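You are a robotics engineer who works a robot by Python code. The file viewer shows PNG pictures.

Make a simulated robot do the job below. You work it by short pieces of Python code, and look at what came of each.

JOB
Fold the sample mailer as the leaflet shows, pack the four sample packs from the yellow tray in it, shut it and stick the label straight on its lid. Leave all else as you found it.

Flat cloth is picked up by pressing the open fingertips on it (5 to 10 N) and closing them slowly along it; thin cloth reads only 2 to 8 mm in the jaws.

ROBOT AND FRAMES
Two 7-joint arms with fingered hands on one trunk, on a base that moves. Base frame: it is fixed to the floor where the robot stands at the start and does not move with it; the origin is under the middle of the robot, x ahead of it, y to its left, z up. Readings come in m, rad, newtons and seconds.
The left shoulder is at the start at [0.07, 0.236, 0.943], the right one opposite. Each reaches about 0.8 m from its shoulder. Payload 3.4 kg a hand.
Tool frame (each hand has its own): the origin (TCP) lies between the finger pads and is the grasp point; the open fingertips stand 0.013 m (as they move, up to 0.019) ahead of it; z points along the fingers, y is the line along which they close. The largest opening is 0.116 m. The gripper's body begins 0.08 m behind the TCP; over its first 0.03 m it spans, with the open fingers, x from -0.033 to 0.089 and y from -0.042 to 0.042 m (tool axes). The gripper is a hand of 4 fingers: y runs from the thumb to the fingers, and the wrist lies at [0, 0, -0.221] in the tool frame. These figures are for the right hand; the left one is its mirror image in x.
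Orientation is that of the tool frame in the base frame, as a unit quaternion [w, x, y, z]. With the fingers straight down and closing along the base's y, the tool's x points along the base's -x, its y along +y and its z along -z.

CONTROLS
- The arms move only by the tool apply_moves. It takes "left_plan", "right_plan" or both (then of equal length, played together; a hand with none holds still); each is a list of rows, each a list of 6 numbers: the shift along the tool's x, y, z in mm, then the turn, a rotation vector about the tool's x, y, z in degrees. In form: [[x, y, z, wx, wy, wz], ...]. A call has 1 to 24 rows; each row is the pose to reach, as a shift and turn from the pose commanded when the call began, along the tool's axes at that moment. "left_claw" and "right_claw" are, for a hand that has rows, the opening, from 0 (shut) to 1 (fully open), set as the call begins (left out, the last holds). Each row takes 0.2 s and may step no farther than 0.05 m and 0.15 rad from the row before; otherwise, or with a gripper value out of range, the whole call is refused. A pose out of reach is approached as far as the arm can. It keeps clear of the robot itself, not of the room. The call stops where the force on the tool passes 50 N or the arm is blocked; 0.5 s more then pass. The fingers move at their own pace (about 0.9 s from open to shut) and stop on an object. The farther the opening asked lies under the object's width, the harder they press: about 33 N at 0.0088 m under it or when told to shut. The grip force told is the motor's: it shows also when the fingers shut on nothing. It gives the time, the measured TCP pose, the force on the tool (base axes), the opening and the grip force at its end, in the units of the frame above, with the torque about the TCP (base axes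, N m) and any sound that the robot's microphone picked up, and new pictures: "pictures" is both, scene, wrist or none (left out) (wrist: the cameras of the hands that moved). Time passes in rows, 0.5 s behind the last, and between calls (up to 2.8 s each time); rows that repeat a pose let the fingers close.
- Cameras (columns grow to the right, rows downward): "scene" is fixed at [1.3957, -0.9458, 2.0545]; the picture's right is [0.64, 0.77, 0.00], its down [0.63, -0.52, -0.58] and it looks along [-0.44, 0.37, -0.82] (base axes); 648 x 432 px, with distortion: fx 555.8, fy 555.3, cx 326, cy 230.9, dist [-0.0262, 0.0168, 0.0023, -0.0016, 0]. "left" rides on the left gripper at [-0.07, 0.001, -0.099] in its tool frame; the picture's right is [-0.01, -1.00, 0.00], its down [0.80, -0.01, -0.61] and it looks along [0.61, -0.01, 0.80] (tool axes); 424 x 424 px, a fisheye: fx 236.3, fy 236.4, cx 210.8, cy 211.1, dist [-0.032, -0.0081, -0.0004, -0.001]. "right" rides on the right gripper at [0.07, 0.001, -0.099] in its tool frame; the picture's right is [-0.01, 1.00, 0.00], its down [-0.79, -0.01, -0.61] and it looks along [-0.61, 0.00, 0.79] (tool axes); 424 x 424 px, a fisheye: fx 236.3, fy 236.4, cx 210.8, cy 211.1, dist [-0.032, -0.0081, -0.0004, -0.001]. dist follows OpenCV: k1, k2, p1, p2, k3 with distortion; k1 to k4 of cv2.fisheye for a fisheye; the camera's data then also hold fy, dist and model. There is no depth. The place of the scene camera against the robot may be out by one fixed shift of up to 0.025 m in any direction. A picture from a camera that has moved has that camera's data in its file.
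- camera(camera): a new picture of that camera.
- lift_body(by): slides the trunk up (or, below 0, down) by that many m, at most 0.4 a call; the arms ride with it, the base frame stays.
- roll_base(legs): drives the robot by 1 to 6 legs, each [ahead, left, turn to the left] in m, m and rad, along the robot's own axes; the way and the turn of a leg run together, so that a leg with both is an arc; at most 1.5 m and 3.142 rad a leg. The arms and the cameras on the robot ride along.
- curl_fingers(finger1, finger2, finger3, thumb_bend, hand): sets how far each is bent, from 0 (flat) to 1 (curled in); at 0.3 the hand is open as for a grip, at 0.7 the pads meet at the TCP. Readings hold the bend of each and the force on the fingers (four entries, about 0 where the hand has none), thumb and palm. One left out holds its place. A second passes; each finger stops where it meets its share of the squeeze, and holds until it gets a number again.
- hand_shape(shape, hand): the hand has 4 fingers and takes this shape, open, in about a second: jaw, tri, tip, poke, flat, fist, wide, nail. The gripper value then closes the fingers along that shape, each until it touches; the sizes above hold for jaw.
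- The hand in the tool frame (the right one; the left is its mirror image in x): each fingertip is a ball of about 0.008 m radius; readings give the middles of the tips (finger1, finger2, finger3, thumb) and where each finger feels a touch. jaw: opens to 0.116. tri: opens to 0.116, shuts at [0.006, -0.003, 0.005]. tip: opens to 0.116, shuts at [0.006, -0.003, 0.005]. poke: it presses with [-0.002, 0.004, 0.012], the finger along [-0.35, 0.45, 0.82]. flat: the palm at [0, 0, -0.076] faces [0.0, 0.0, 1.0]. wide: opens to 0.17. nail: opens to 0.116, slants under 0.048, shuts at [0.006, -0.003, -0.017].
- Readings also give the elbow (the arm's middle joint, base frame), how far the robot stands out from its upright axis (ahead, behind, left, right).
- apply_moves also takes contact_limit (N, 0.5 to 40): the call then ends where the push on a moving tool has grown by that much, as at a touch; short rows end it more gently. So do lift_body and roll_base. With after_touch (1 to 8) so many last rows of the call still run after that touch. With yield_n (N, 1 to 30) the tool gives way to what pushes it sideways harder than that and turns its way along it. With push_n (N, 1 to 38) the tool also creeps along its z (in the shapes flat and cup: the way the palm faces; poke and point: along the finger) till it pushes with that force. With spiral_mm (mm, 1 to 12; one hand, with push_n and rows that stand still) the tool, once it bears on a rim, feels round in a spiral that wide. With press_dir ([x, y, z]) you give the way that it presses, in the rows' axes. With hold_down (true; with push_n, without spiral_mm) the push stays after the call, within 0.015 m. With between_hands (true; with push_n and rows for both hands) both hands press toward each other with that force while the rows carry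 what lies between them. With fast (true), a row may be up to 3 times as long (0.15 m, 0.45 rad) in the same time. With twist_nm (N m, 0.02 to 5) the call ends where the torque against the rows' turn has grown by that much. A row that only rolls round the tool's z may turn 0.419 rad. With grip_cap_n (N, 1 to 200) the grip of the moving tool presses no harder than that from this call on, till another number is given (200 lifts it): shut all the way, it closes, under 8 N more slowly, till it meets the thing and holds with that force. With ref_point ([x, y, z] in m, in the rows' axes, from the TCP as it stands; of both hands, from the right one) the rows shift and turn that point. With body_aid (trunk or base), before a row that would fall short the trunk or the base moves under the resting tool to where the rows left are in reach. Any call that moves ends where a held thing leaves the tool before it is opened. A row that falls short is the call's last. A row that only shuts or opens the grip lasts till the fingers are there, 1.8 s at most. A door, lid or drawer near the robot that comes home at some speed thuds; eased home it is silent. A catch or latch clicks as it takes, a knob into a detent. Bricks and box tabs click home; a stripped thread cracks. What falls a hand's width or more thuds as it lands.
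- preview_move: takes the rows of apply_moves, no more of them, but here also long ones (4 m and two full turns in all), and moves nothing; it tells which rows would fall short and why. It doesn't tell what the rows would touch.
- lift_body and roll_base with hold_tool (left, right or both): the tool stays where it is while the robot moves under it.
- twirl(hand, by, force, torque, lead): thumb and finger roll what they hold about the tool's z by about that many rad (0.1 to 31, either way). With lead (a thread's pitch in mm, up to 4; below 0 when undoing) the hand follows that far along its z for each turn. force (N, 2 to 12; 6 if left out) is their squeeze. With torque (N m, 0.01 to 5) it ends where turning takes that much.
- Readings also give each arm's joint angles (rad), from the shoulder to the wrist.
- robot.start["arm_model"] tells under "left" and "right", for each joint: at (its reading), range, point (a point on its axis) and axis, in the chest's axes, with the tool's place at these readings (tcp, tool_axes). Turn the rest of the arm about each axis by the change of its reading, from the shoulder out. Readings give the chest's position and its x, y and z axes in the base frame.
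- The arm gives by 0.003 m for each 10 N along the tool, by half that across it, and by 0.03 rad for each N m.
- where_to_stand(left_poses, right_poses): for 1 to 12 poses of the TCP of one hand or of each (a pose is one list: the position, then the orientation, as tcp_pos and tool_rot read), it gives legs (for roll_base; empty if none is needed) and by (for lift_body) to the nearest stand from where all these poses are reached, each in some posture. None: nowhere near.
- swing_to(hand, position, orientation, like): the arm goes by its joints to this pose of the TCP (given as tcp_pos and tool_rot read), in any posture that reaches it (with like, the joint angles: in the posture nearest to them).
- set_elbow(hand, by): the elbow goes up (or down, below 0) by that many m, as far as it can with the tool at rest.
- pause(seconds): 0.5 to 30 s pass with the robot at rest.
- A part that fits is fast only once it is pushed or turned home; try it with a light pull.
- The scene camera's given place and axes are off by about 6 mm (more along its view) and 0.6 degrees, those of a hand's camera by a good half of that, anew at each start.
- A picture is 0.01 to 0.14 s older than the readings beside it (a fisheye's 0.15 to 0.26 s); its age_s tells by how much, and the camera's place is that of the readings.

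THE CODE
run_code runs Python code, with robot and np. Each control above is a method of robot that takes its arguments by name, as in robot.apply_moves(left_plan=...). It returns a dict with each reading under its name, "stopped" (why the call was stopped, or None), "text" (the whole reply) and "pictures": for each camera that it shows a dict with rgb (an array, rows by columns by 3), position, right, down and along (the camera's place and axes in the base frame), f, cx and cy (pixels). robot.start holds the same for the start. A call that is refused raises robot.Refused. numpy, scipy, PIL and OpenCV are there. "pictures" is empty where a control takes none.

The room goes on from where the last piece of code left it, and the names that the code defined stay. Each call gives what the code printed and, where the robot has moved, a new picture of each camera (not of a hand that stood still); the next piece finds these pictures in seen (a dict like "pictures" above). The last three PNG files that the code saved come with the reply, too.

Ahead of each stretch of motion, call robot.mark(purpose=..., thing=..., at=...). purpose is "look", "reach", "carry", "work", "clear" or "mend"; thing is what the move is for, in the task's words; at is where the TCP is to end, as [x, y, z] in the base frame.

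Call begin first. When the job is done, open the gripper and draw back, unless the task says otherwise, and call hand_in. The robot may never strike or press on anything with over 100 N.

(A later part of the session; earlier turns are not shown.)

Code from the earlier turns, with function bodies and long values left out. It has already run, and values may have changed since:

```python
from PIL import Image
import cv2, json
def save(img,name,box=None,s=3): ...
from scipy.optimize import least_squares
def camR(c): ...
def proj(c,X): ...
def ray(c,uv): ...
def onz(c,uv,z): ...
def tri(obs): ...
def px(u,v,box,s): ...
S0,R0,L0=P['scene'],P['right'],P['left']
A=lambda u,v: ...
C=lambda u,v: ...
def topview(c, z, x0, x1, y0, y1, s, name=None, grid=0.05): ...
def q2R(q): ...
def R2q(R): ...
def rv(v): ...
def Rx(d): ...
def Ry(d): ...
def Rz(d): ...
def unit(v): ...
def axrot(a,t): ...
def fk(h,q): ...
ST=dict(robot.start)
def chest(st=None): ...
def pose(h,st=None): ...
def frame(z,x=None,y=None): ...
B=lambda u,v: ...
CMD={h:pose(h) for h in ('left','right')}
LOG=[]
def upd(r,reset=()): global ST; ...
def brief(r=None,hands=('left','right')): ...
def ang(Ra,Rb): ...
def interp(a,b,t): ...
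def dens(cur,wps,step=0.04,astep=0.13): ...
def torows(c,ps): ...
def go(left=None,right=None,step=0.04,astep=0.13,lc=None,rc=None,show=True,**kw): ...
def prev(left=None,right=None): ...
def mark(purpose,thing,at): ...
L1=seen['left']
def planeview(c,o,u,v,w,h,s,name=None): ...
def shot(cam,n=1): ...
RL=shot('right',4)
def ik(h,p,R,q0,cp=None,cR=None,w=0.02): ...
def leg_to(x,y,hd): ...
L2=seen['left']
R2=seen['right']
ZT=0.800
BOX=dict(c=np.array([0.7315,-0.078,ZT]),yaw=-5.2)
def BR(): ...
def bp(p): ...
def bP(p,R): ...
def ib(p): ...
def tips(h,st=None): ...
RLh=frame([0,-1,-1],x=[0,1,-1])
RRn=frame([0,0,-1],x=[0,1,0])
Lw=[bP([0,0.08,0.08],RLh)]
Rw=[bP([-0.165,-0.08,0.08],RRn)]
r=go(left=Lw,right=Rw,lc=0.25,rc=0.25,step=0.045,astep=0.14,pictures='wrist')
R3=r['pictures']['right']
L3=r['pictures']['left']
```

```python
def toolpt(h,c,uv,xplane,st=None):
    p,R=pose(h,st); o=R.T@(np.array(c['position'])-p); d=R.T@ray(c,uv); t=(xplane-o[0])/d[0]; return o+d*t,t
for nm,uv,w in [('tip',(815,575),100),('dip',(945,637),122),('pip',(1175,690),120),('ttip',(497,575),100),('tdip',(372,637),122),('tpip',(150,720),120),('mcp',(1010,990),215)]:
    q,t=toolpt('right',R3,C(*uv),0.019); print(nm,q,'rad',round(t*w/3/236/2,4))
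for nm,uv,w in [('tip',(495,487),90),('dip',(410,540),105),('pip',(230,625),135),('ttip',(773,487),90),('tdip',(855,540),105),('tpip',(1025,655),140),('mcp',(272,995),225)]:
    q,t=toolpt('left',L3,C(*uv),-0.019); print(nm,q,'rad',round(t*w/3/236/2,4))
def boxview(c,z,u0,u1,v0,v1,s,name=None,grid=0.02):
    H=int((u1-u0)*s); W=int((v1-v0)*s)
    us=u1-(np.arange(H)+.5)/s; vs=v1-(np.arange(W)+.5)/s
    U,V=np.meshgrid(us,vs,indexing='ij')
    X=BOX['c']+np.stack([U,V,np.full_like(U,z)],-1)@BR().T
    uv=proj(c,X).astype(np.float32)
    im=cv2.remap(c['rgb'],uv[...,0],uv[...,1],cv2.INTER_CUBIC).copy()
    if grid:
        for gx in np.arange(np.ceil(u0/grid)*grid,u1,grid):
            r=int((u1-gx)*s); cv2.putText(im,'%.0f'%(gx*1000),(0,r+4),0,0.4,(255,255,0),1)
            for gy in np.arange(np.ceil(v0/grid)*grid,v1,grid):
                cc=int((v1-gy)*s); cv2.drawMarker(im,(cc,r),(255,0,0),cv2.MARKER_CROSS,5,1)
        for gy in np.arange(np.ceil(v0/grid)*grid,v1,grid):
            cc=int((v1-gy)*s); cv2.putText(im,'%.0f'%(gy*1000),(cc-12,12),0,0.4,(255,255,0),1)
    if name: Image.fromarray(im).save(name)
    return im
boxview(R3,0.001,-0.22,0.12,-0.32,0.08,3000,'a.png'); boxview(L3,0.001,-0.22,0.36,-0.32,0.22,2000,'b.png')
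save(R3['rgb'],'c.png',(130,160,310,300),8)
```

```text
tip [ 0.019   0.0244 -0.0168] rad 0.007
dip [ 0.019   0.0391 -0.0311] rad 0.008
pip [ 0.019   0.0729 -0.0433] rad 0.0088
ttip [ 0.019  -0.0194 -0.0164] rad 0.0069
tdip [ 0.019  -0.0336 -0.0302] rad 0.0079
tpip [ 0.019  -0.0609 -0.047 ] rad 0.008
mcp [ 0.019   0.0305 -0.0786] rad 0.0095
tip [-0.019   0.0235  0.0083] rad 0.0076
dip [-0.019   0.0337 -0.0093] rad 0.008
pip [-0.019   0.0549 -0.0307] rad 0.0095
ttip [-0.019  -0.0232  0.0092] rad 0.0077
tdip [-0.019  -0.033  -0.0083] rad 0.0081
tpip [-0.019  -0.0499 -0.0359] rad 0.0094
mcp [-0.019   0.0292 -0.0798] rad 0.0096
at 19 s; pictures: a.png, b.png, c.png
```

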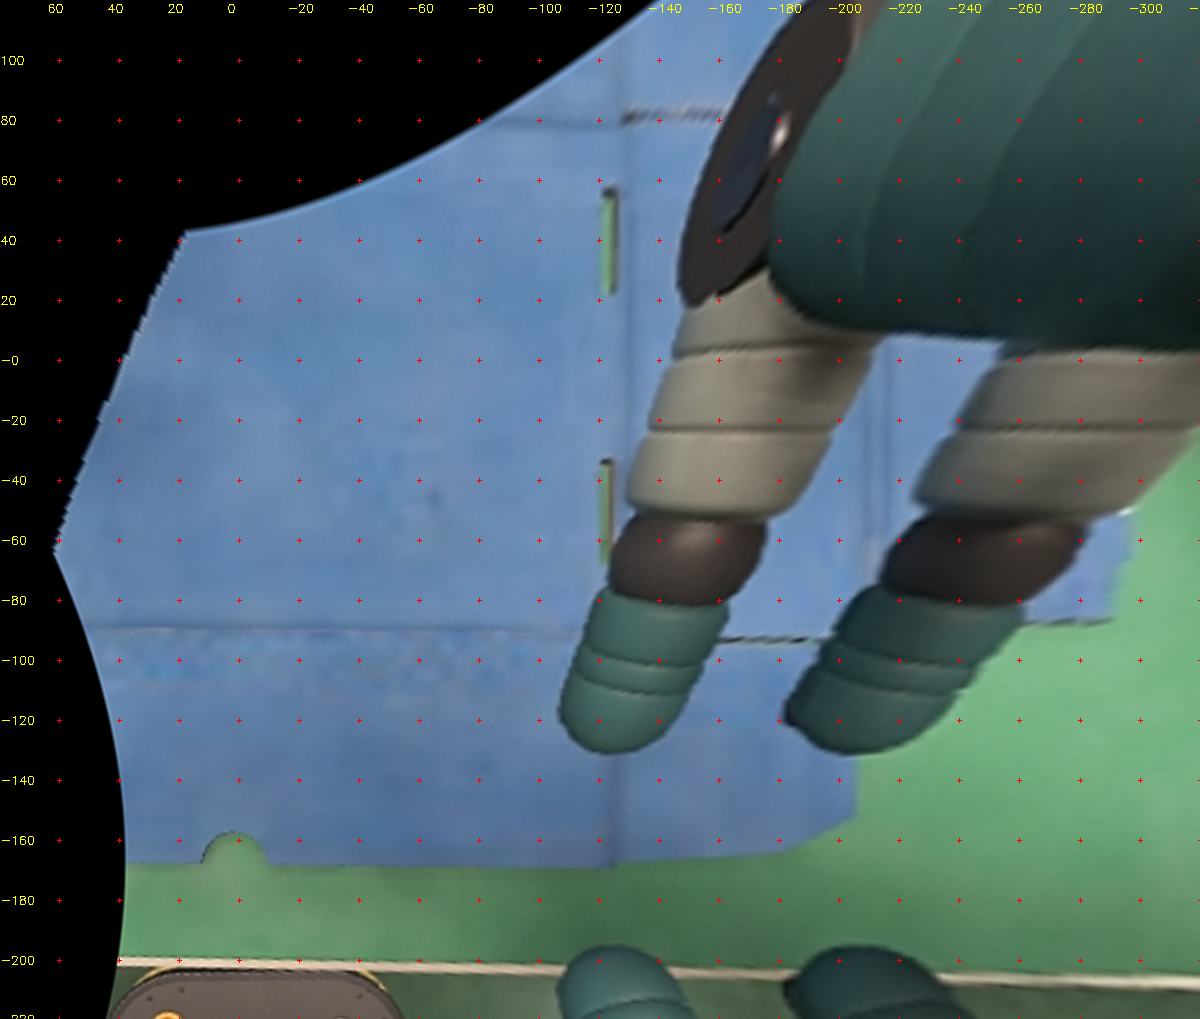

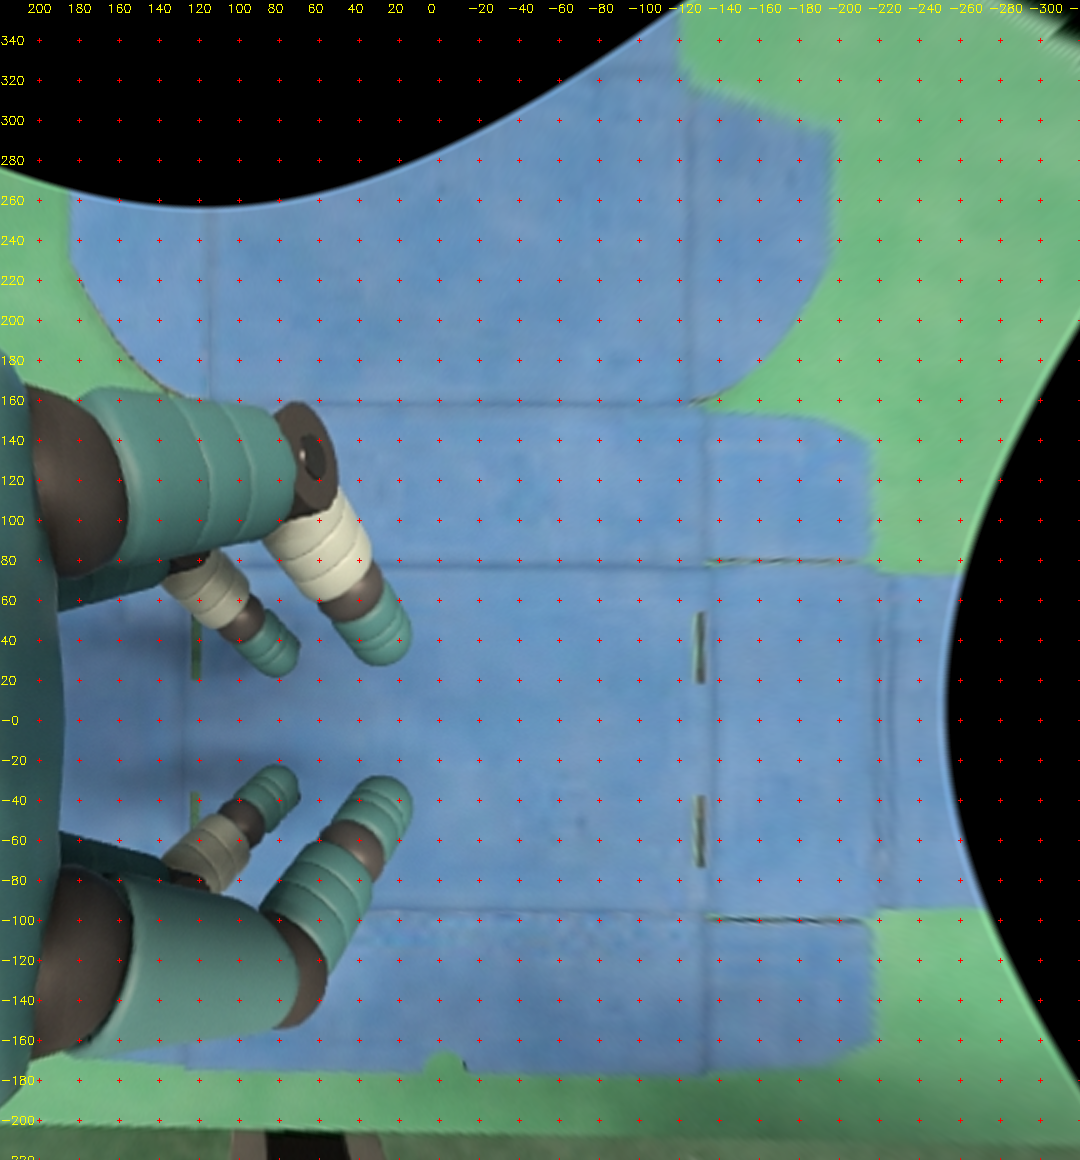

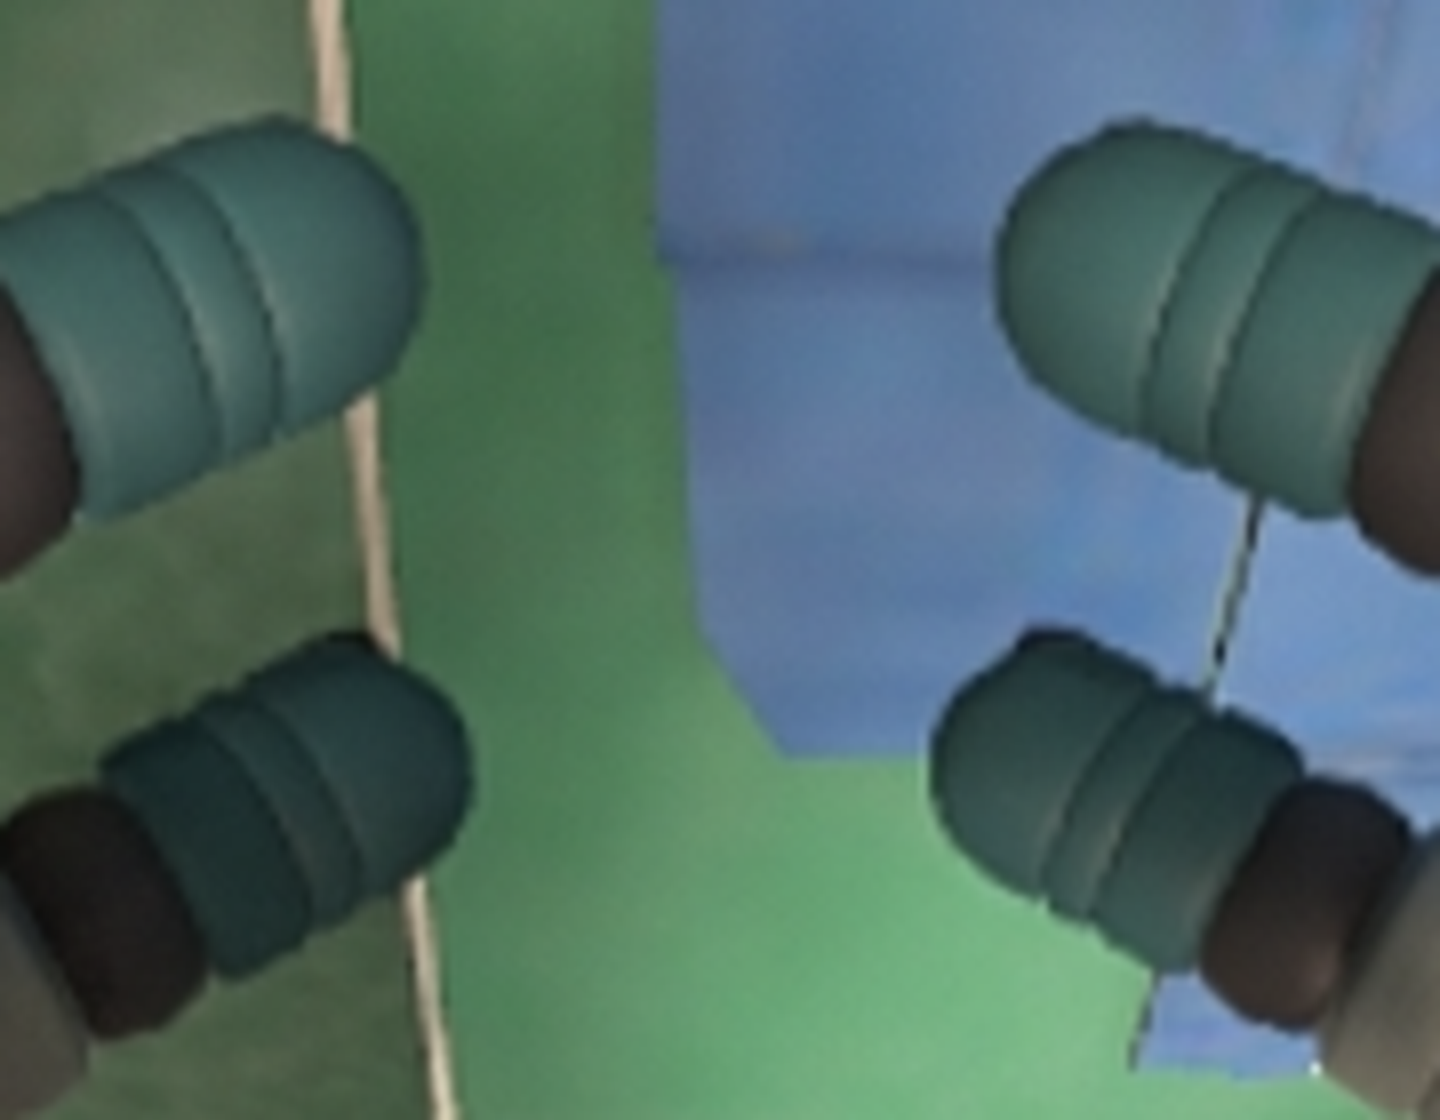

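```python
mark('reach','sample mailer',bp([0.01,0.04,0.027]))
r=upd(robot.hand_shape(shape='fist',hand='left'))
print(r['left_fingertips'],r['left_bend'],r['left_gripper_width']); brief(r)
L4=shot('left'); save(L4['rgb'],'a.png',None,3)
```

```text
[[-0.0186, -0.0195, -0.0043], [0.0184, 0.003, 0.0103], [0.0189, -0.0042, 0.0111], [-0.0187, -0.0273, 0.0121]] [0.83, 0.71, 0.68, 0.7] 0.0
t=20.3 stopped=None
  left [0.738  0.0008 0.8791] z [-0.063 -0.706 -0.706] x [ 0.064  0.703 -0.708] F [-0.7, -0.8, -0.9] w 0.0 g 0.1 ff [0.1, 0.0, 0.0, 0.0, 0.1, 0.0] err [-0.8 -0.9 -0.9]
  right [ 0.5558 -0.1444  0.8797] z [ 0.  0. -1.] x [0.086 0.996 0.   ] F [1.3, -0.9, -1.0] w 0.0293 g 0.2 ff [0.1, 0.1, 0.0, 0.1, 0.1, 0.0] err [-4.1 -1.7 -0.3]
at 20 s; pictures: scene, left, a.png
```

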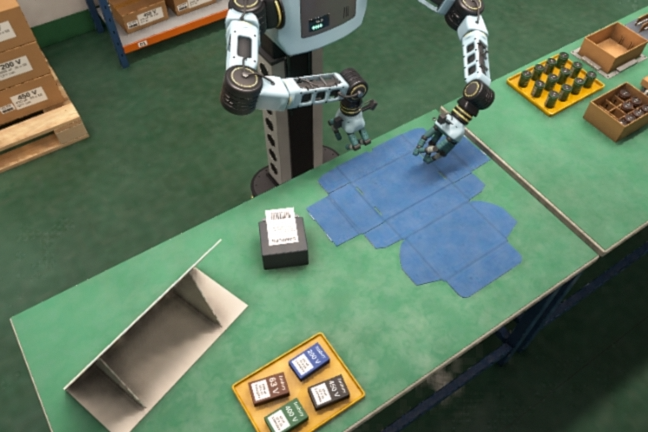

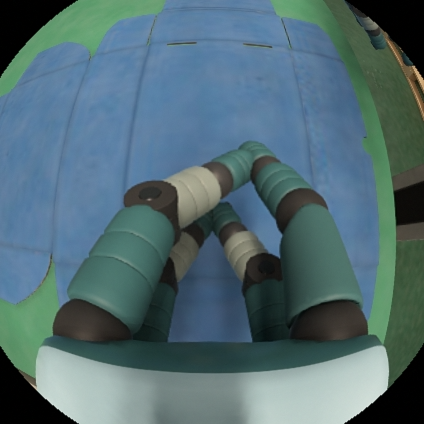

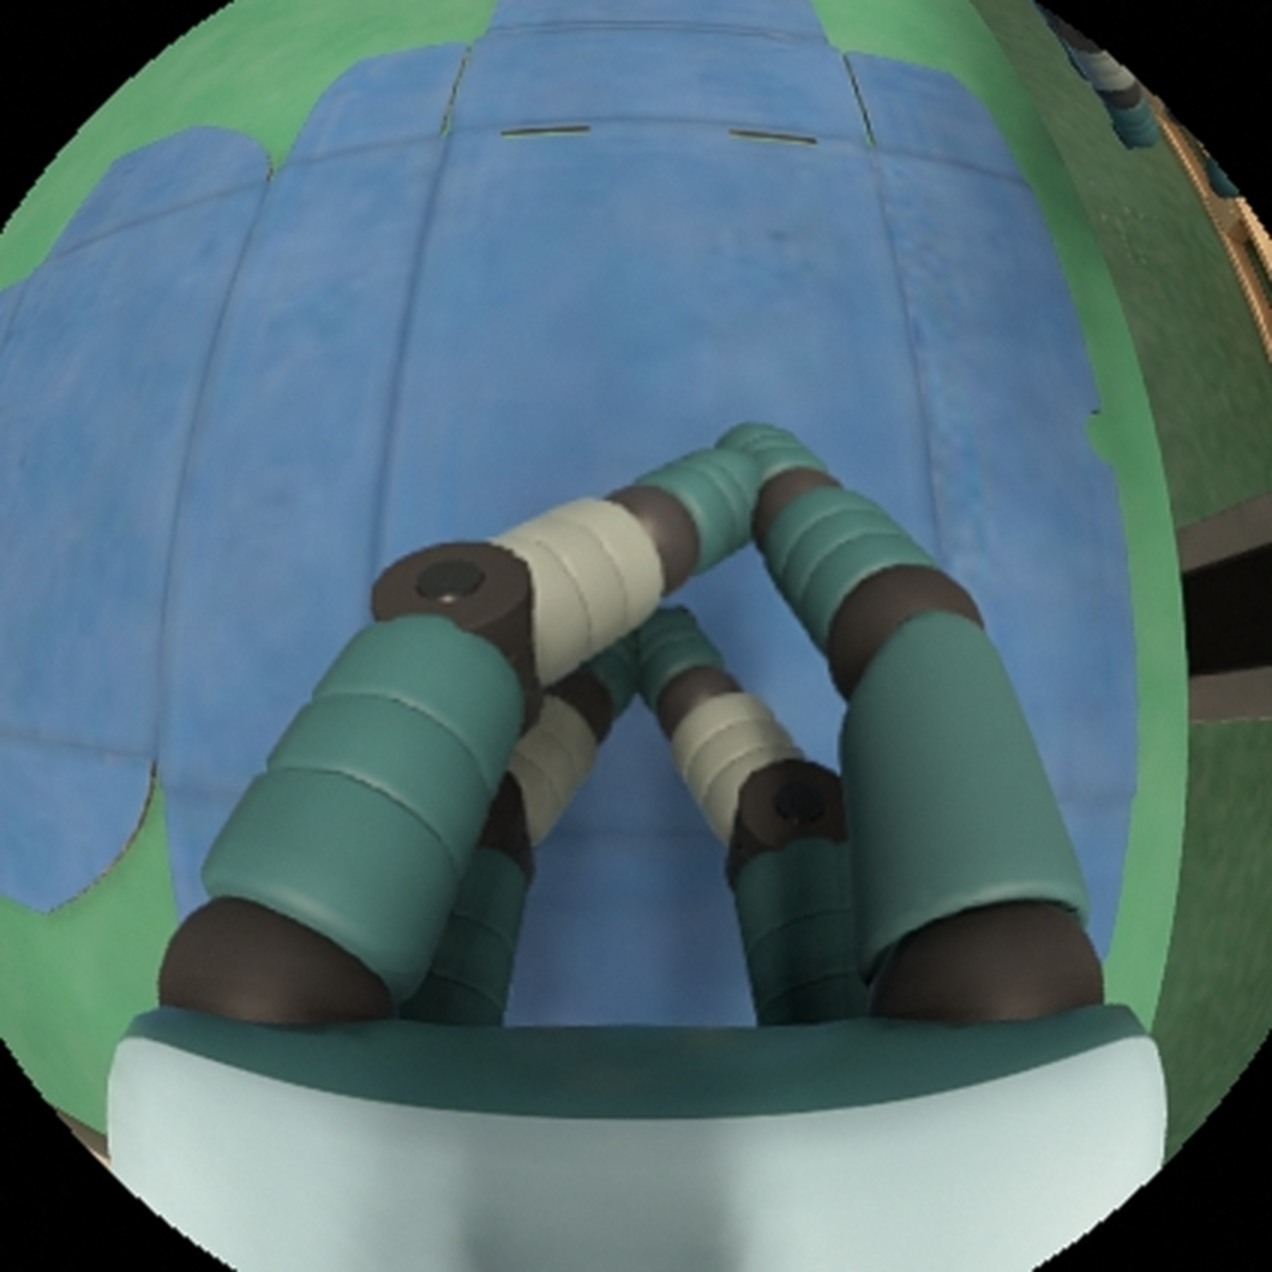

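```python
def anchor(*hs):
    for h in hs: CMD[h]=pose(h)
anchor('left','right')
RRn=Ry(-8)@frame([0,0,-1],x=[0,1,0]); print(RRn[:,2])
tipR=np.array([0,-0.0222,-0.0174])
pr=np.array([-0.184,-0.06,0.016])-RRn@tipR
mark('reach','sample mailer',bp([0.012,0.05,0.03]))
r=go(left=[bP([0.012,0.05,0.038],RLh)],right=[bP(pr,RRn)],step=0.025)
r=go(left=[bP([0.012,0.05,0.02],RLh)],step=0.002,contact_limit=6)
print([ib(t) for t in tips('left')]); print([ib(t) for t in tips('right')])
```

```text
[ 0.1392  0.     -0.9903]
t=21.7 stopped=None
  left [ 0.7472 -0.0288  0.8369] z [-0.063 -0.706 -0.706] x [ 0.064  0.703 -0.708] F [0.4, -0.5, -1.1] w 0.0 g 0.1 ff [0.0, 0.0, 0.0, 0.1, 0.0, 0.1] err [-0.8  0.5 -1.1]
  right [ 0.5709 -0.1234  0.802 ] z [ 0.136 -0.013 -0.991] x [ 0.089  0.996 -0.001] F [0.3, 0.8, 0.9] w 0.0293 g 0.1 ff [0.0, 0.0, 0.0, 0.1, 0.1, 0.0] err [ 3.8 -0.1  0.1]
  > left joints allow a turn about the tool's z of: [3.316, -2.967]
  > right joints allow a turn about the tool's z of: [2.618, -4.887]
t=24.0 stopped=stopped in row 9 (left hand): the force on the tool changed by as much as was asked; the commanded pose now lies on the row's line, as far along as the tool got
  left [ 0.7492 -0.0287  0.8277] z [-0.066 -0.706 -0.705] x [ 0.064  0.702 -0.709] F [0.1, -1.3, 2.0] w 0.0 g 0.1 ff [0.0, 0.0, 0.0, 0.1, 0.0, 0.0] err [0. 0. 0.]
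  > left joints allow a turn about the tool's z of: [3.316, -2.967]
  > stopped in row 9 (left hand): the force on the tool changed by as much as was asked; the commanded pose now lies on the row's line, as far along as the tool got
[array([-0.014 ,  0.0487,  0.0524]), array([0.008 , 0.0689, 0.018 ]), array([0.0011, 0.0621, 0.0128]), array([-0.0212,  0.028 ,  0.0323])]
[array([-0.137 , -0.0407,  0.0224]), array([-0.1361, -0.0789,  0.0225]), array([-0.1798, -0.0784,  0.0162]), array([-0.1809, -0.0411,  0.016 ])]
at 24 s; pictures: scene, right, left
```

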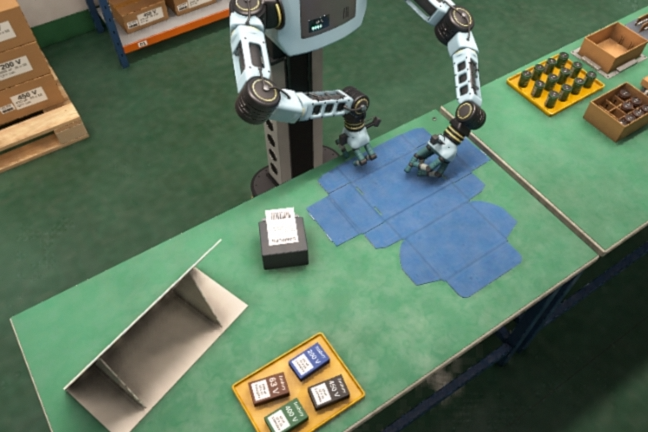

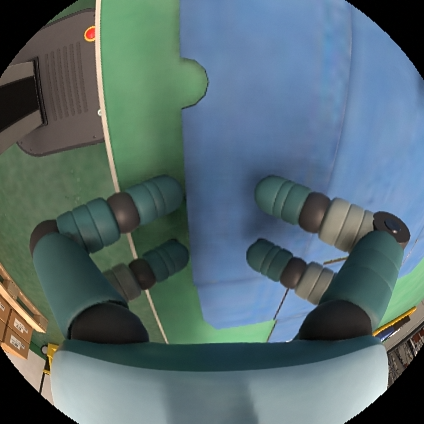

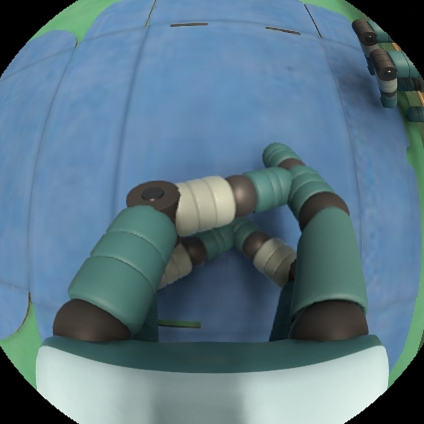

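```python
print(ST['text'])
R5=seen['right']; L5=seen['left']
from scipy.ndimage import map_coordinates, gaussian_filter1d
DN=['a','b','hf','hb','bw','e','s1','s2','s3','ai','ld','lw','df','th','tw']
D0=np.array([.084,.129,.079,.081,.126,.207,.209,.217,.295,.079,.163,.119,.188,.072,.113])
def segs(D):
    a,b,hf,hb,bw,e,s1,s2,s3,ai,ld,lw,df,th,tw=D; S=[]
    S+=[('r',(-a,-b+.01),(-a,b-.01)),('r',(a,-b+.01),(a,b-.01)),('r',(a+hb,-lw+.01),(a+hb,lw-.01)),('r',(a+hb+ld,-lw+.02),(a+hb+ld,lw-.02))]
    S+=[('e',(a+hb+ld+th,-tw+.025),(a+hb+ld+th,tw-.025))]
    for s in(1,-1):
        S+=[('r',(-.018,s*b),(.018,s*b)),('r',(-a-.008,s*bw),(-a-hf+.008,s*bw)),('r',(a+.008,s*bw),(a+hb-.008,s*bw)),('r',(a+hb+.015,s*lw),(a+hb+ld-.015,s*lw)),
            ('e',(-a-hf,s*.02),(-a-hf,s*(bw-.005))),('e',(-a-.01,s*e),(-a-.055,s*e)),('e',(a+.01,s*e),(a+.055,s*e)),
            ('e',(-ai,s*(s2+.01)),(-ai,s*(s3-.008))),('e',(ai,s*(s2+.01)),(ai,s*(s3-.008))),('e',(-.018,s*s3),(.018,s*s3)),
            ('e',(a+hb+.085,s*df),(a+hb+.13,s*df)),('e',(a+hb+ld+.01,s*tw),(a+hb+ld+.05,s*tw))]
    return S
def corr(c,d,dp=None):
    Rc=camR(c).T; c2=dict(c); c2['position']=np.array(c['position'])+Rc@d[:3]; Rn=Rc@rv(d[3:6])
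    if dp is not None: c2['position']=c2['position']+dp[:3]; Rn=rv(dp[3:6])@Rn
    c2['right'],c2['down'],c2['along']=Rn.T; return c2
IMS=[('scene',S0),('right',R0),('left',L0),('left',L1),('left',L2),('right',R2),('right',RL),('right',R3),('left',L3),('right',R5),('left',L5)]
CI={'scene':0,'left':1,'right':2}
def unpack(x): return x[:4],x[4:19],x[19:37].reshape(3,6),x[37:].reshape(-1,6)
def w3(bx,uv): return np.array([bx[0],bx[1],bx[2]])+np.c_[uv,np.zeros(len(uv))]@Rz(bx[3]).T
def measure(x,win):
    bx,D,M,PP=unpack(x); obs=[]
    for i,(nm,c) in enumerate(IMS):
        c2=corr(c,M[CI[nm]],PP[i]); im=c['rgb'].astype(float)
        bg=(im[...,2]-im[...,1])/(im.sum(-1)+1)*3; lum=im.mean(-1)
        for j,(k,p0,p1) in enumerate(segs(D)):
            p0=np.array(p0);p1=np.array(p1); L=np.linalg.norm(p1-p0); nn=max(1,int(L/0.03)); dirn=(p1-p0)/L; nor=np.array([-dirn[1],dirn[0]])
            for m in range(nn):
                ts=(m+np.linspace(0.05,0.95,12))/nn; base=p0+ts[:,None]*(p1-p0)
                mid=base.mean(0); u0=proj(c2,w3(bx,np.array([mid,mid+nor*.001]))); ppm=np.linalg.norm(u0[1]-u0[0])
                if ppm<0.15: continue
                W=max(win*(3 if nm=='scene' and win>0.006 else 1),2.5/ppm*.001); offs=np.linspace(-W,W,61)
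                uv=proj(c2,w3(bx,(base[:,None]+offs[None,:,None]*nor).reshape(-1,2)))
                H_,W_=lum.shape
                if uv.min()<1 or uv[:,0].max()>W_-2 or uv[:,1].max()>H_-2: continue
                g=map_coordinates(bg,[uv[:,1],uv[:,0]],order=1).reshape(12,61); l=map_coordinates(lum,[uv[:,1],uv[:,0]],order=3).reshape(12,61)
                if k=='e':
                    A_,B_=g[:,:5].mean(1),g[:,-5:].mean(1)
                    if not(np.all(np.maximum(A_,B_)>0.15) and np.all(np.minimum(A_,B_)<-0.15)): continue
                    pr_=g.mean(0); th=(A_.mean()+B_.mean())/2; o=offs[np.argmin(np.abs(pr_-th))]
                else:
                    if g[:,[0,-1]].min()<0.15: continue
                    pr_=l.mean(0); pr_=pr_-np.linspace(pr_[0],pr_[-1],61); pr_=gaussian_filter1d(pr_,1); kk=np.argmin(pr_)
                    if pr_[kk]>-3 or kk<3 or kk>57: continue
                    o=offs[kk]
                obs.append((i,j,proj(c2,w3(bx,(mid+o*nor)[None]))[0],ppm))
    return obs
def c8(u,v): return px(u,v,(130,160),8)
tipobs=[('right',R3,pose('right',LOG[1]),np.array(t),uv) for t,uv in zip(LOG[1]['right_fingertips'],[c8(1138,262),c8(1045,762),c8(358,762),c8(287,255)])]
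tipobs+=[('left',L3,pose('left',LOG[1]),np.array(t),uv) for t,uv in zip(LOG[1]['left_fingertips'],[C(494,489),C(517,665),C(748,667),C(773,490)])]
def res(x,obs,rays):
    bx,D,M,PP=unpack(x); S=segs(D); out=[]; cs=[corr(c,M[CI[nm]],PP[i]) for i,(nm,c) in enumerate(IMS)]; Rb=Rz(bx[3]); Rs=[camR(c).T for c in cs]
    for (i,j,uv,ppm),rc in zip(obs,rays):
        d=Rs[i]@rc; o=cs[i]['position']; X=Rb.T@(o+d*(bx[2]-o[2])/d[2]-bx[:3]); k,p0,p1=S[j]
        e=X[0]-p0[0] if p0[0]==p1[0] else X[1]-p0[1]
        out.append(e/np.hypot(0.0003/ppm,0.0004))
    for nm,c,(p,R),t,uv in tipobs: out+=list((proj(corr(c,M[CI[nm]]),p+R@t)-uv)/2.5)
    out+=list(M[0]/[.02,.02,.02,.01,.01,.01])+list((M[1:]/[.003,.003,.003,.006,.006,.006]).ravel())+list((PP/[.001,.001,.001,.002,.002,.002]).ravel())+list((D-D0)/.02)
    return np.array(out)
x=np.r_[0.727,-0.078,0.802,-5.3,D0,np.zeros(18),np.zeros(6*len(IMS))]
x[19:22]=camR(S0)@np.array([0.006,0.026,0])
for win in(0.009,0.006,0.004):
    obs=measure(x,win); rays=[camR(IMS[i][1])@ray(IMS[i][1],uv) for i,j,uv,ppm in obs]
    sol=least_squares(res,x,args=(obs,rays),loss='soft_l1',x_scale=np.r_[.001,.001,.001,.1,np.full(len(x)-4,.001)],max_nfev=15); x=sol.x
    print(win,len(obs),np.bincount([o[0] for o in obs]),np.sqrt(np.mean(sol.fun[:len(obs)]**2)))
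bx,D,M,PP=unpack(x); print(bx); print(dict(zip(DN,(D*1000).round(1)))); print(M*1000); print(PP*1000)
```

```text
time: 24.0
left_tcp_pos: [0.7492, -0.0287, 0.8277]
left_tool_rot: [0.258, 0.682, 0.622, -0.284]
left_contact_force: [0.1, -1.3, 2.0]
left_torque: [0.02, 0.0, 0.02]
left_gripper_width: 0.0
left_grasp_force: 0.1
left_shape: fist
left_bend: [0.9, 0.79, 0.68, 0.31]
left_finger forces: [0.0, 0.0, 0.0, 0.1, 0.0, 0.0]
left_fingertips: [[-0.0189, -0.0272, -0.0159], [0.0197, -0.0052, -0.0061], [0.0186, -0.0121, 0.0024], [-0.0193, -0.0343, 0.0129]]
left_joint angles: [1.065, 0.454, -1.398, 1.07, 1.986, -0.958, 0.251]
left_elbow: [0.5229, 0.2951, 1.0749]
right_tcp_pos: [0.5708, -0.1233, 0.8019]
right_tool_rot: [0.051, 0.736, 0.673, 0.046]
right_contact_force: [0.1, -0.4, -1.2]
right_torque: [-0.02, -0.01, 0.02]
right_gripper_width: 0.0293
right_grasp_force: 0.0
right_shape: nail
right_bend: [0.64, 0.64, 0.64, 0.48]
right_finger forces: [0.1, 0.1, 0.1, 0.0, 0.1, 0.0]
right_fingertips: [[0.0189, 0.0216, -0.0177], [-0.0193, 0.0224, -0.0177], [-0.0187, -0.0217, -0.0174], [0.0186, -0.0228, -0.0174]]
right_joint angles: [1.393, 0.559, -1.967, 2.004, 1.056, -1.206, 1.618]
right_elbow: [0.483, -0.3971, 1.14]
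left joints allow a turn about the tool's z of: [3.316, -2.967]
trunk travel left (down, up): [-0.702, 0.238]
robot x, y, heading: [0.2007, -0.0111, -0.065]
stands out: [0.599, 0.263, 0.4, 0.427]
chest position: [0.2031, -0.0147, 1.1958]
chest axes: [[0.9975, -0.0713, -0.0028], [0.0713, 0.9975, 0.0], [0.0028, -0.0002, 1.0]]
stopped in row 9 (left hand): the force on the tool changed by as much as was asked; the commanded pose now lies on the row's line, as far along as the tool got
0.009 236 [61 29 13  4 46 16 14  6 24  5 18] 0.50003774053433
0.006 280 [69 30 13  4 50 20 19  8 34  5 28] 0.4517831538509563
0.004 280 [69 30 13  4 50 20 19  8 34  5 28] 0.4240723869056225
[ 0.7233 -0.0762  0.8038 -5.6906]
{'a': np.float64(83.4), 'b': np.float64(128.6), 'hf': np.float64(79.0), 'hb': np.float64(79.2), 'bw': np.float64(124.9), 'e': np.float64(205.0), 's1': np.float64(209.0), 's2': np.float64(217.0), 's3': np.float64(289.4), 'ai': np.float64(80.0), 'ld': np.float64(163.8), 'lw': np.float64(117.0), 'df': np.float64(185.9), 'th': np.float64(72.5), 'tw': np.float64(112.7)}
[[  9.3843  -8.8204 -11.0147   1.9164   4.223   -2.9298]
 [  0.8787   0.6572   2.1734  -7.0605  -6.8082   2.1784]
 [ -2.4787   0.9604   0.3379   5.1271  -0.1198  -2.2522]]
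[[ 0.0115  0.018   0.0314  0.1968 -0.0647  0.0023]
 [ 0.6984  0.3516 -0.4246 -0.3068  1.049   0.894 ]
 [-0.6192  0.2131 -0.6649  0.6037  0.7049 -0.1731]
 [-0.1975  0.1855  0.0506  0.2204  0.2025  0.2511]
 [-0.5722 -2.2885  0.652  -0.5377  1.5396 -0.1041]
 [-0.0912 -0.2091  0.1243  0.2577  0.0009 -0.2193]
 [ 0.0625 -0.0062  0.2443  0.5938 -1.1138 -0.1147]
 [ 0.3904  0.2508  0.8331  0.1803 -0.339   0.1137]
 [-0.1573  0.0936  0.3501 -0.4815  0.2885 -0.1737]
 [-0.1131  0.4648 -0.8693  0.4685  0.0909 -0.0387]
 [ 0.685  -0.3997 -0.3842 -0.911  -0.5593 -0.1222]]
at 24 s; pictures: none, as the robot has not moved
```

```python
CAL={k:M[CI[k]].copy() for k in CI}
def cal(nm,c): return corr(c,CAL[nm])
def cshot(nm,n=1): return cal(nm,shot(nm,n))
BOX=dict(c=np.array([0.7233,-0.0762,0.8025]),yaw=-5.69)
mark('mend','sample mailer',bp([0.015,0.05,0.042]))
r=go(left=[bP([0.015,0.05,0.043],RLh)],step=0.02,show=False)
r=upd(robot.hand_shape(shape='flat',hand='left')); brief(r)
print(r['left_fingertips'],r['left_bend']); print([ib(t) for t in tips('left')]); print([ib(t) for t in tips('right')])
boxview(cshot('right'),0.0015,-0.22,-0.06,-0.16,0.04,5000,'a.png',0.01);
```

```text
t=25.7 stopped=None
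  left [ 0.7415 -0.0274  0.8439] z [-0.063 -0.7   -0.711] x [ 0.067  0.708 -0.703] F [0.6, 0.7, 0.4] w 0.0 g 0.1 ff [0.1, 0.1, 0.0, 0.0, 0.1, 0.0] err [-1.7  0.5 -1.6]
  right [ 0.5709 -0.1232  0.802 ] z [ 0.136 -0.013 -0.991] x [ 0.089  0.996 -0.001] F [0.3, 0.2, 0.5] w 0.0293 g 0.0 ff [0.0, 0.1, 0.0, 0.0, 0.1, 0.0] err [3.8 0.1 0.1]
[[-0.0191, 0.0233, 0.0158], [0.0191, 0.0086, 0.0116], [0.0192, -0.0102, 0.0125], [-0.0193, 0.0132, 0.005]] [0.55, 0.65, 0.64, 0.0]
[array([0.0367, 0.0258, 0.0437]), array([0.0219, 0.0559, 0.0197]), array([0.0031, 0.0552, 0.019 ]), array([0.0266, 0.0332, 0.0514])]
[array([-0.1282, -0.0428,  0.02  ]), array([-0.127 , -0.081 ,  0.0201]), array([-0.1707, -0.0808,  0.0138]), array([-0.1721, -0.0435,  0.0136])]
at 26 s; pictures: scene, left, a.png
```

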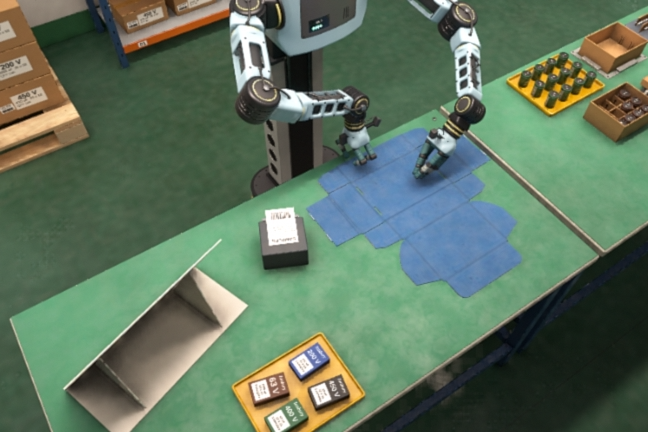

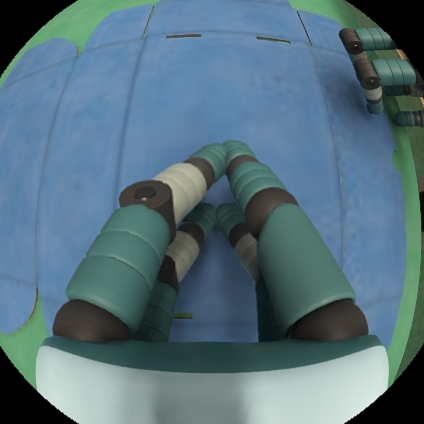

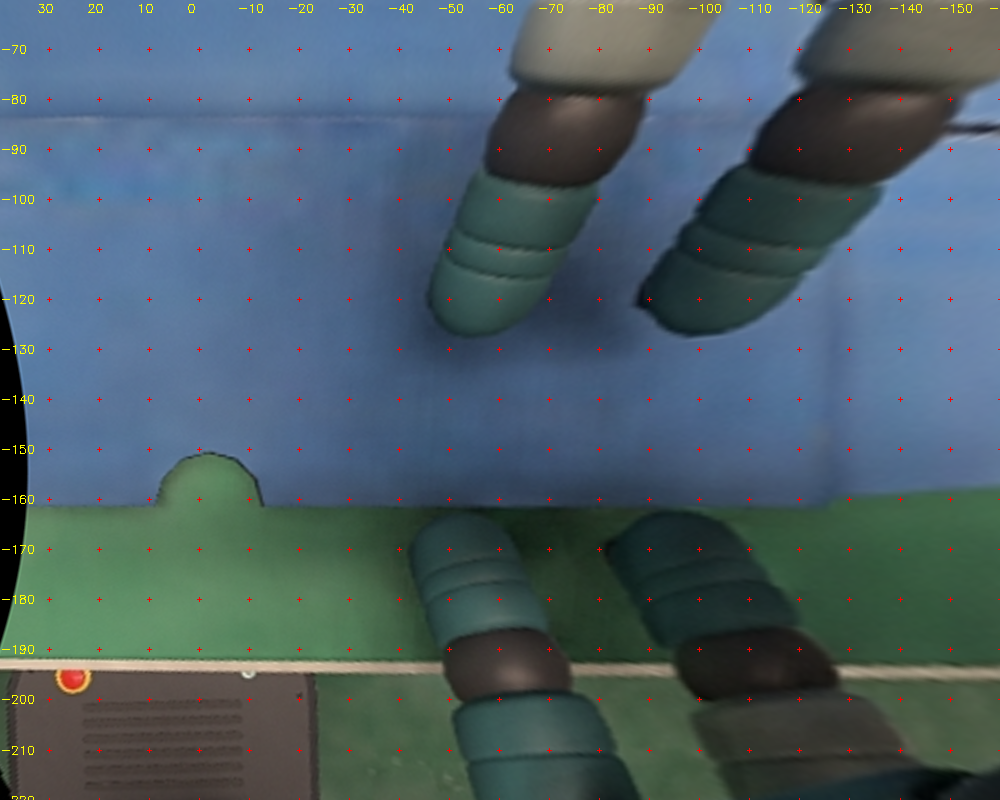

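```python
def press(h,n,rows=4,d=(0,0,-1),**kw):
    pd=[float(a) for a in CMD[h][1].T@np.array(d,float)]
    r=upd(robot.apply_moves(**{h+'_plan':[[0]*6]*rows},push_n=n,press_dir=pd,**kw)); LOG.append(r); anchor(h); brief(r,[h]); return r
mark('work','sample mailer',bp([0.015,0.05,0.031]))
r=go(left=[bP([0.015,0.05,0.034],RLh)],step=0.01,show=False)
r=press('left',8,hold_down=True)
print([ib(t) for t in tips('left')])
p,R=CMD['right']
mark('reach','sample mailer',p+[0,0,-0.006])
r=go(right=[(p+BR()@[-0.002,0,-0.012],R)],step=0.0015,contact_limit=3,pictures='wrist'); brief(r)
print([ib(t) for t in tips('right')],r['right_fingertips'])
```

```text
t=27.9 stopped=None
  left [ 0.742  -0.0268  0.8364] z [-0.06  -0.702 -0.71 ] x [ 0.064  0.707 -0.704] F [-0.6, 0.4, 8.9] w 0.0 g 0.0 ff [0.1, 2.1, 7.1, 0.0, 0.0, 0.0] err [0. 0. 0.]
  > left joints allow a turn about the tool's z of: [3.316, -2.967]
[array([0.0454, 0.0275, 0.0369]), array([0.024 , 0.0554, 0.011 ]), array([0.0037, 0.0557, 0.0114]), array([0.0343, 0.037 , 0.046 ])]
t=30.0 stopped=stopped in row 8 (right hand): the force on the tool changed by as much as was asked; the commanded pose now lies on the row's line, as far along as the tool got
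  right [ 0.5702 -0.1232  0.7957] z [ 0.138 -0.015 -0.99 ] x [ 0.089  0.996 -0.002] F [-0.1, -0.8, 2.1] w 0.0293 g 0.0 ff [0.0, 0.0, 0.1, 0.0, 1.2, 0.0] err [0. 0. 0.]
  > right joints allow a turn about the tool's z of: [2.618, -4.887]
  > stopped in row 8 (right hand): the force on the tool changed by as much as was asked; the commanded pose now lies on the row's line, as far along as the tool got
t=30.0 stopped=stopped in row 8 (right hand): the force on the tool changed by as much as was asked; the commanded pose now lies on the row's line, as far along as the tool got
  left [ 0.7424 -0.0269  0.8351] z [-0.059 -0.703 -0.709] x [ 0.064  0.706 -0.705] F [-1.1, -1.0, 6.0] w 0.0 g 0.0 ff [0.0, 1.2, 5.0, 0.0, 0.0, 0.1] err [ 0.4 -0.1 -1.3]
  right [ 0.5702 -0.1232  0.7957] z [ 0.138 -0.015 -0.99 ] x [ 0.089  0.996 -0.002] F [-0.1, -0.8, 2.1] w 0.0293 g 0.0 ff [0.0, 0.0, 0.1, 0.0, 1.2, 0.0] err [0. 0. 0.]
  > right joints allow a turn about the tool's z of: [2.618, -4.887]
  > stopped in row 8 (right hand): the force on the tool changed by as much as was asked; the commanded pose now lies on the row's line, as far along as the tool got
[array([-0.1289, -0.0428,  0.0137]), array([-0.1278, -0.081 ,  0.0139]), array([-0.1714, -0.0808,  0.0075]), array([-0.1724, -0.0431,  0.0077])] [[0.0189, 0.0216, -0.0177], [-0.0193, 0.0224, -0.0177], [-0.0187, -0.0217, -0.0174], [0.0191, -0.0223, -0.0178]]
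at 30 s; pictures: scene, right, left
```

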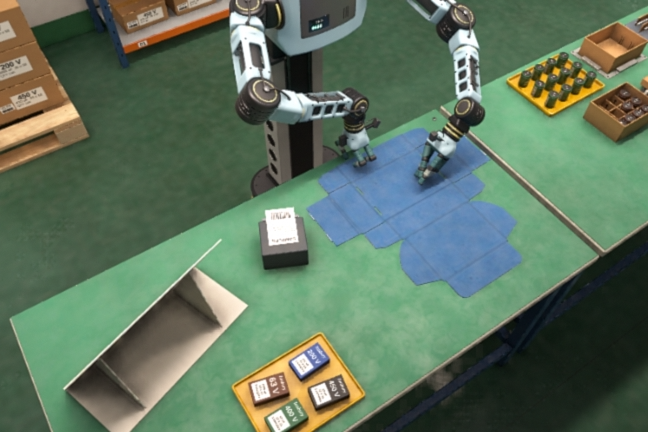

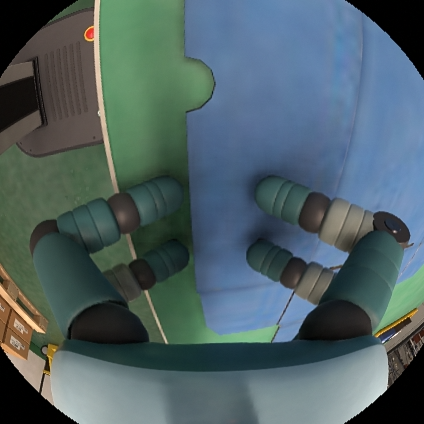

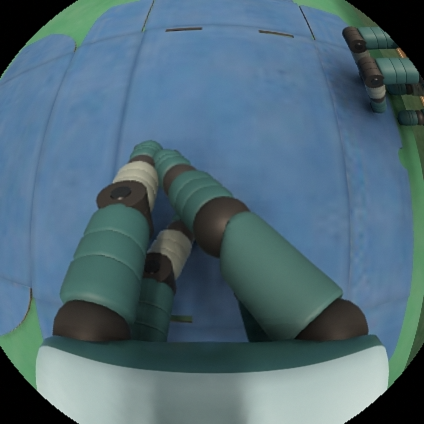

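```python
def pdir(h,d=(0,0,-1)): return [float(a) for a in CMD[h][1].T@np.array(d,float)]
p,R=CMD['right']
mark('work','sample mailer',p+BR()@[0.011,0,0])
r=go(right=[(p+BR()@[0.011,0,0],R)],step=0.0014,push_n=3,press_dir=pdir('right'),pictures='wrist'); brief(r,['left'])
print([ib(t) for t in tips('right')],r['right_fingertips']); print([l for l in r['text'].split('\n') if 'touch' in l])
save(r['pictures']['right']['rgb'],'a.png',(110,40,310,340),4)
save(shot('left')['rgb'],'b.png',(324,0,424,150),8)
```

```text
t=32.2 stopped=None
  right [ 0.5776 -0.123   0.7957] z [ 0.135 -0.012 -0.991] x [0.088 0.996 0.   ] F [-4.5, 0.5, 6.2] w 0.0296 g 0.1 ff [0.1, 0.1, 4.4, 0.1, 3.1, 0.0] err [0. 0. 0.]
  > right joints allow a turn about the tool's z of: [2.618, -4.712]
t=32.2 stopped=None
  left [ 0.7419 -0.0276  0.8344] z [-0.058 -0.702 -0.71 ] x [ 0.068  0.707 -0.704] F [0.4, 0.4, 7.3] w 0.0 g 0.1 ff [0.0, 4.3, 3.8, 0.0, 0.0, 0.0] err [-0.1 -0.8 -2. ]
  > right joints allow a turn about the tool's z of: [2.618, -4.712]
[array([-0.1216, -0.0419,  0.0137]), array([-0.1203, -0.0801,  0.0138]), array([-0.1654, -0.0806,  0.0066]), array([-0.1662, -0.042 ,  0.0071])] [[0.0189, 0.0216, -0.0177], [-0.0193, 0.0224, -0.0177], [-0.0193, -0.0232, -0.0167], [0.0193, -0.0235, -0.0172]]
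['left_touch: [-, [0.0225, 0.0148, 0.022], [0.0227, -0.0141, 0.021], -]', 'right_touch: [-, -, [-0.0189, -0.0217, -0.0104], [0.0193, -0.021, -0.0099]]']
at 32 s; pictures: scene, right, a.png, b.png
```

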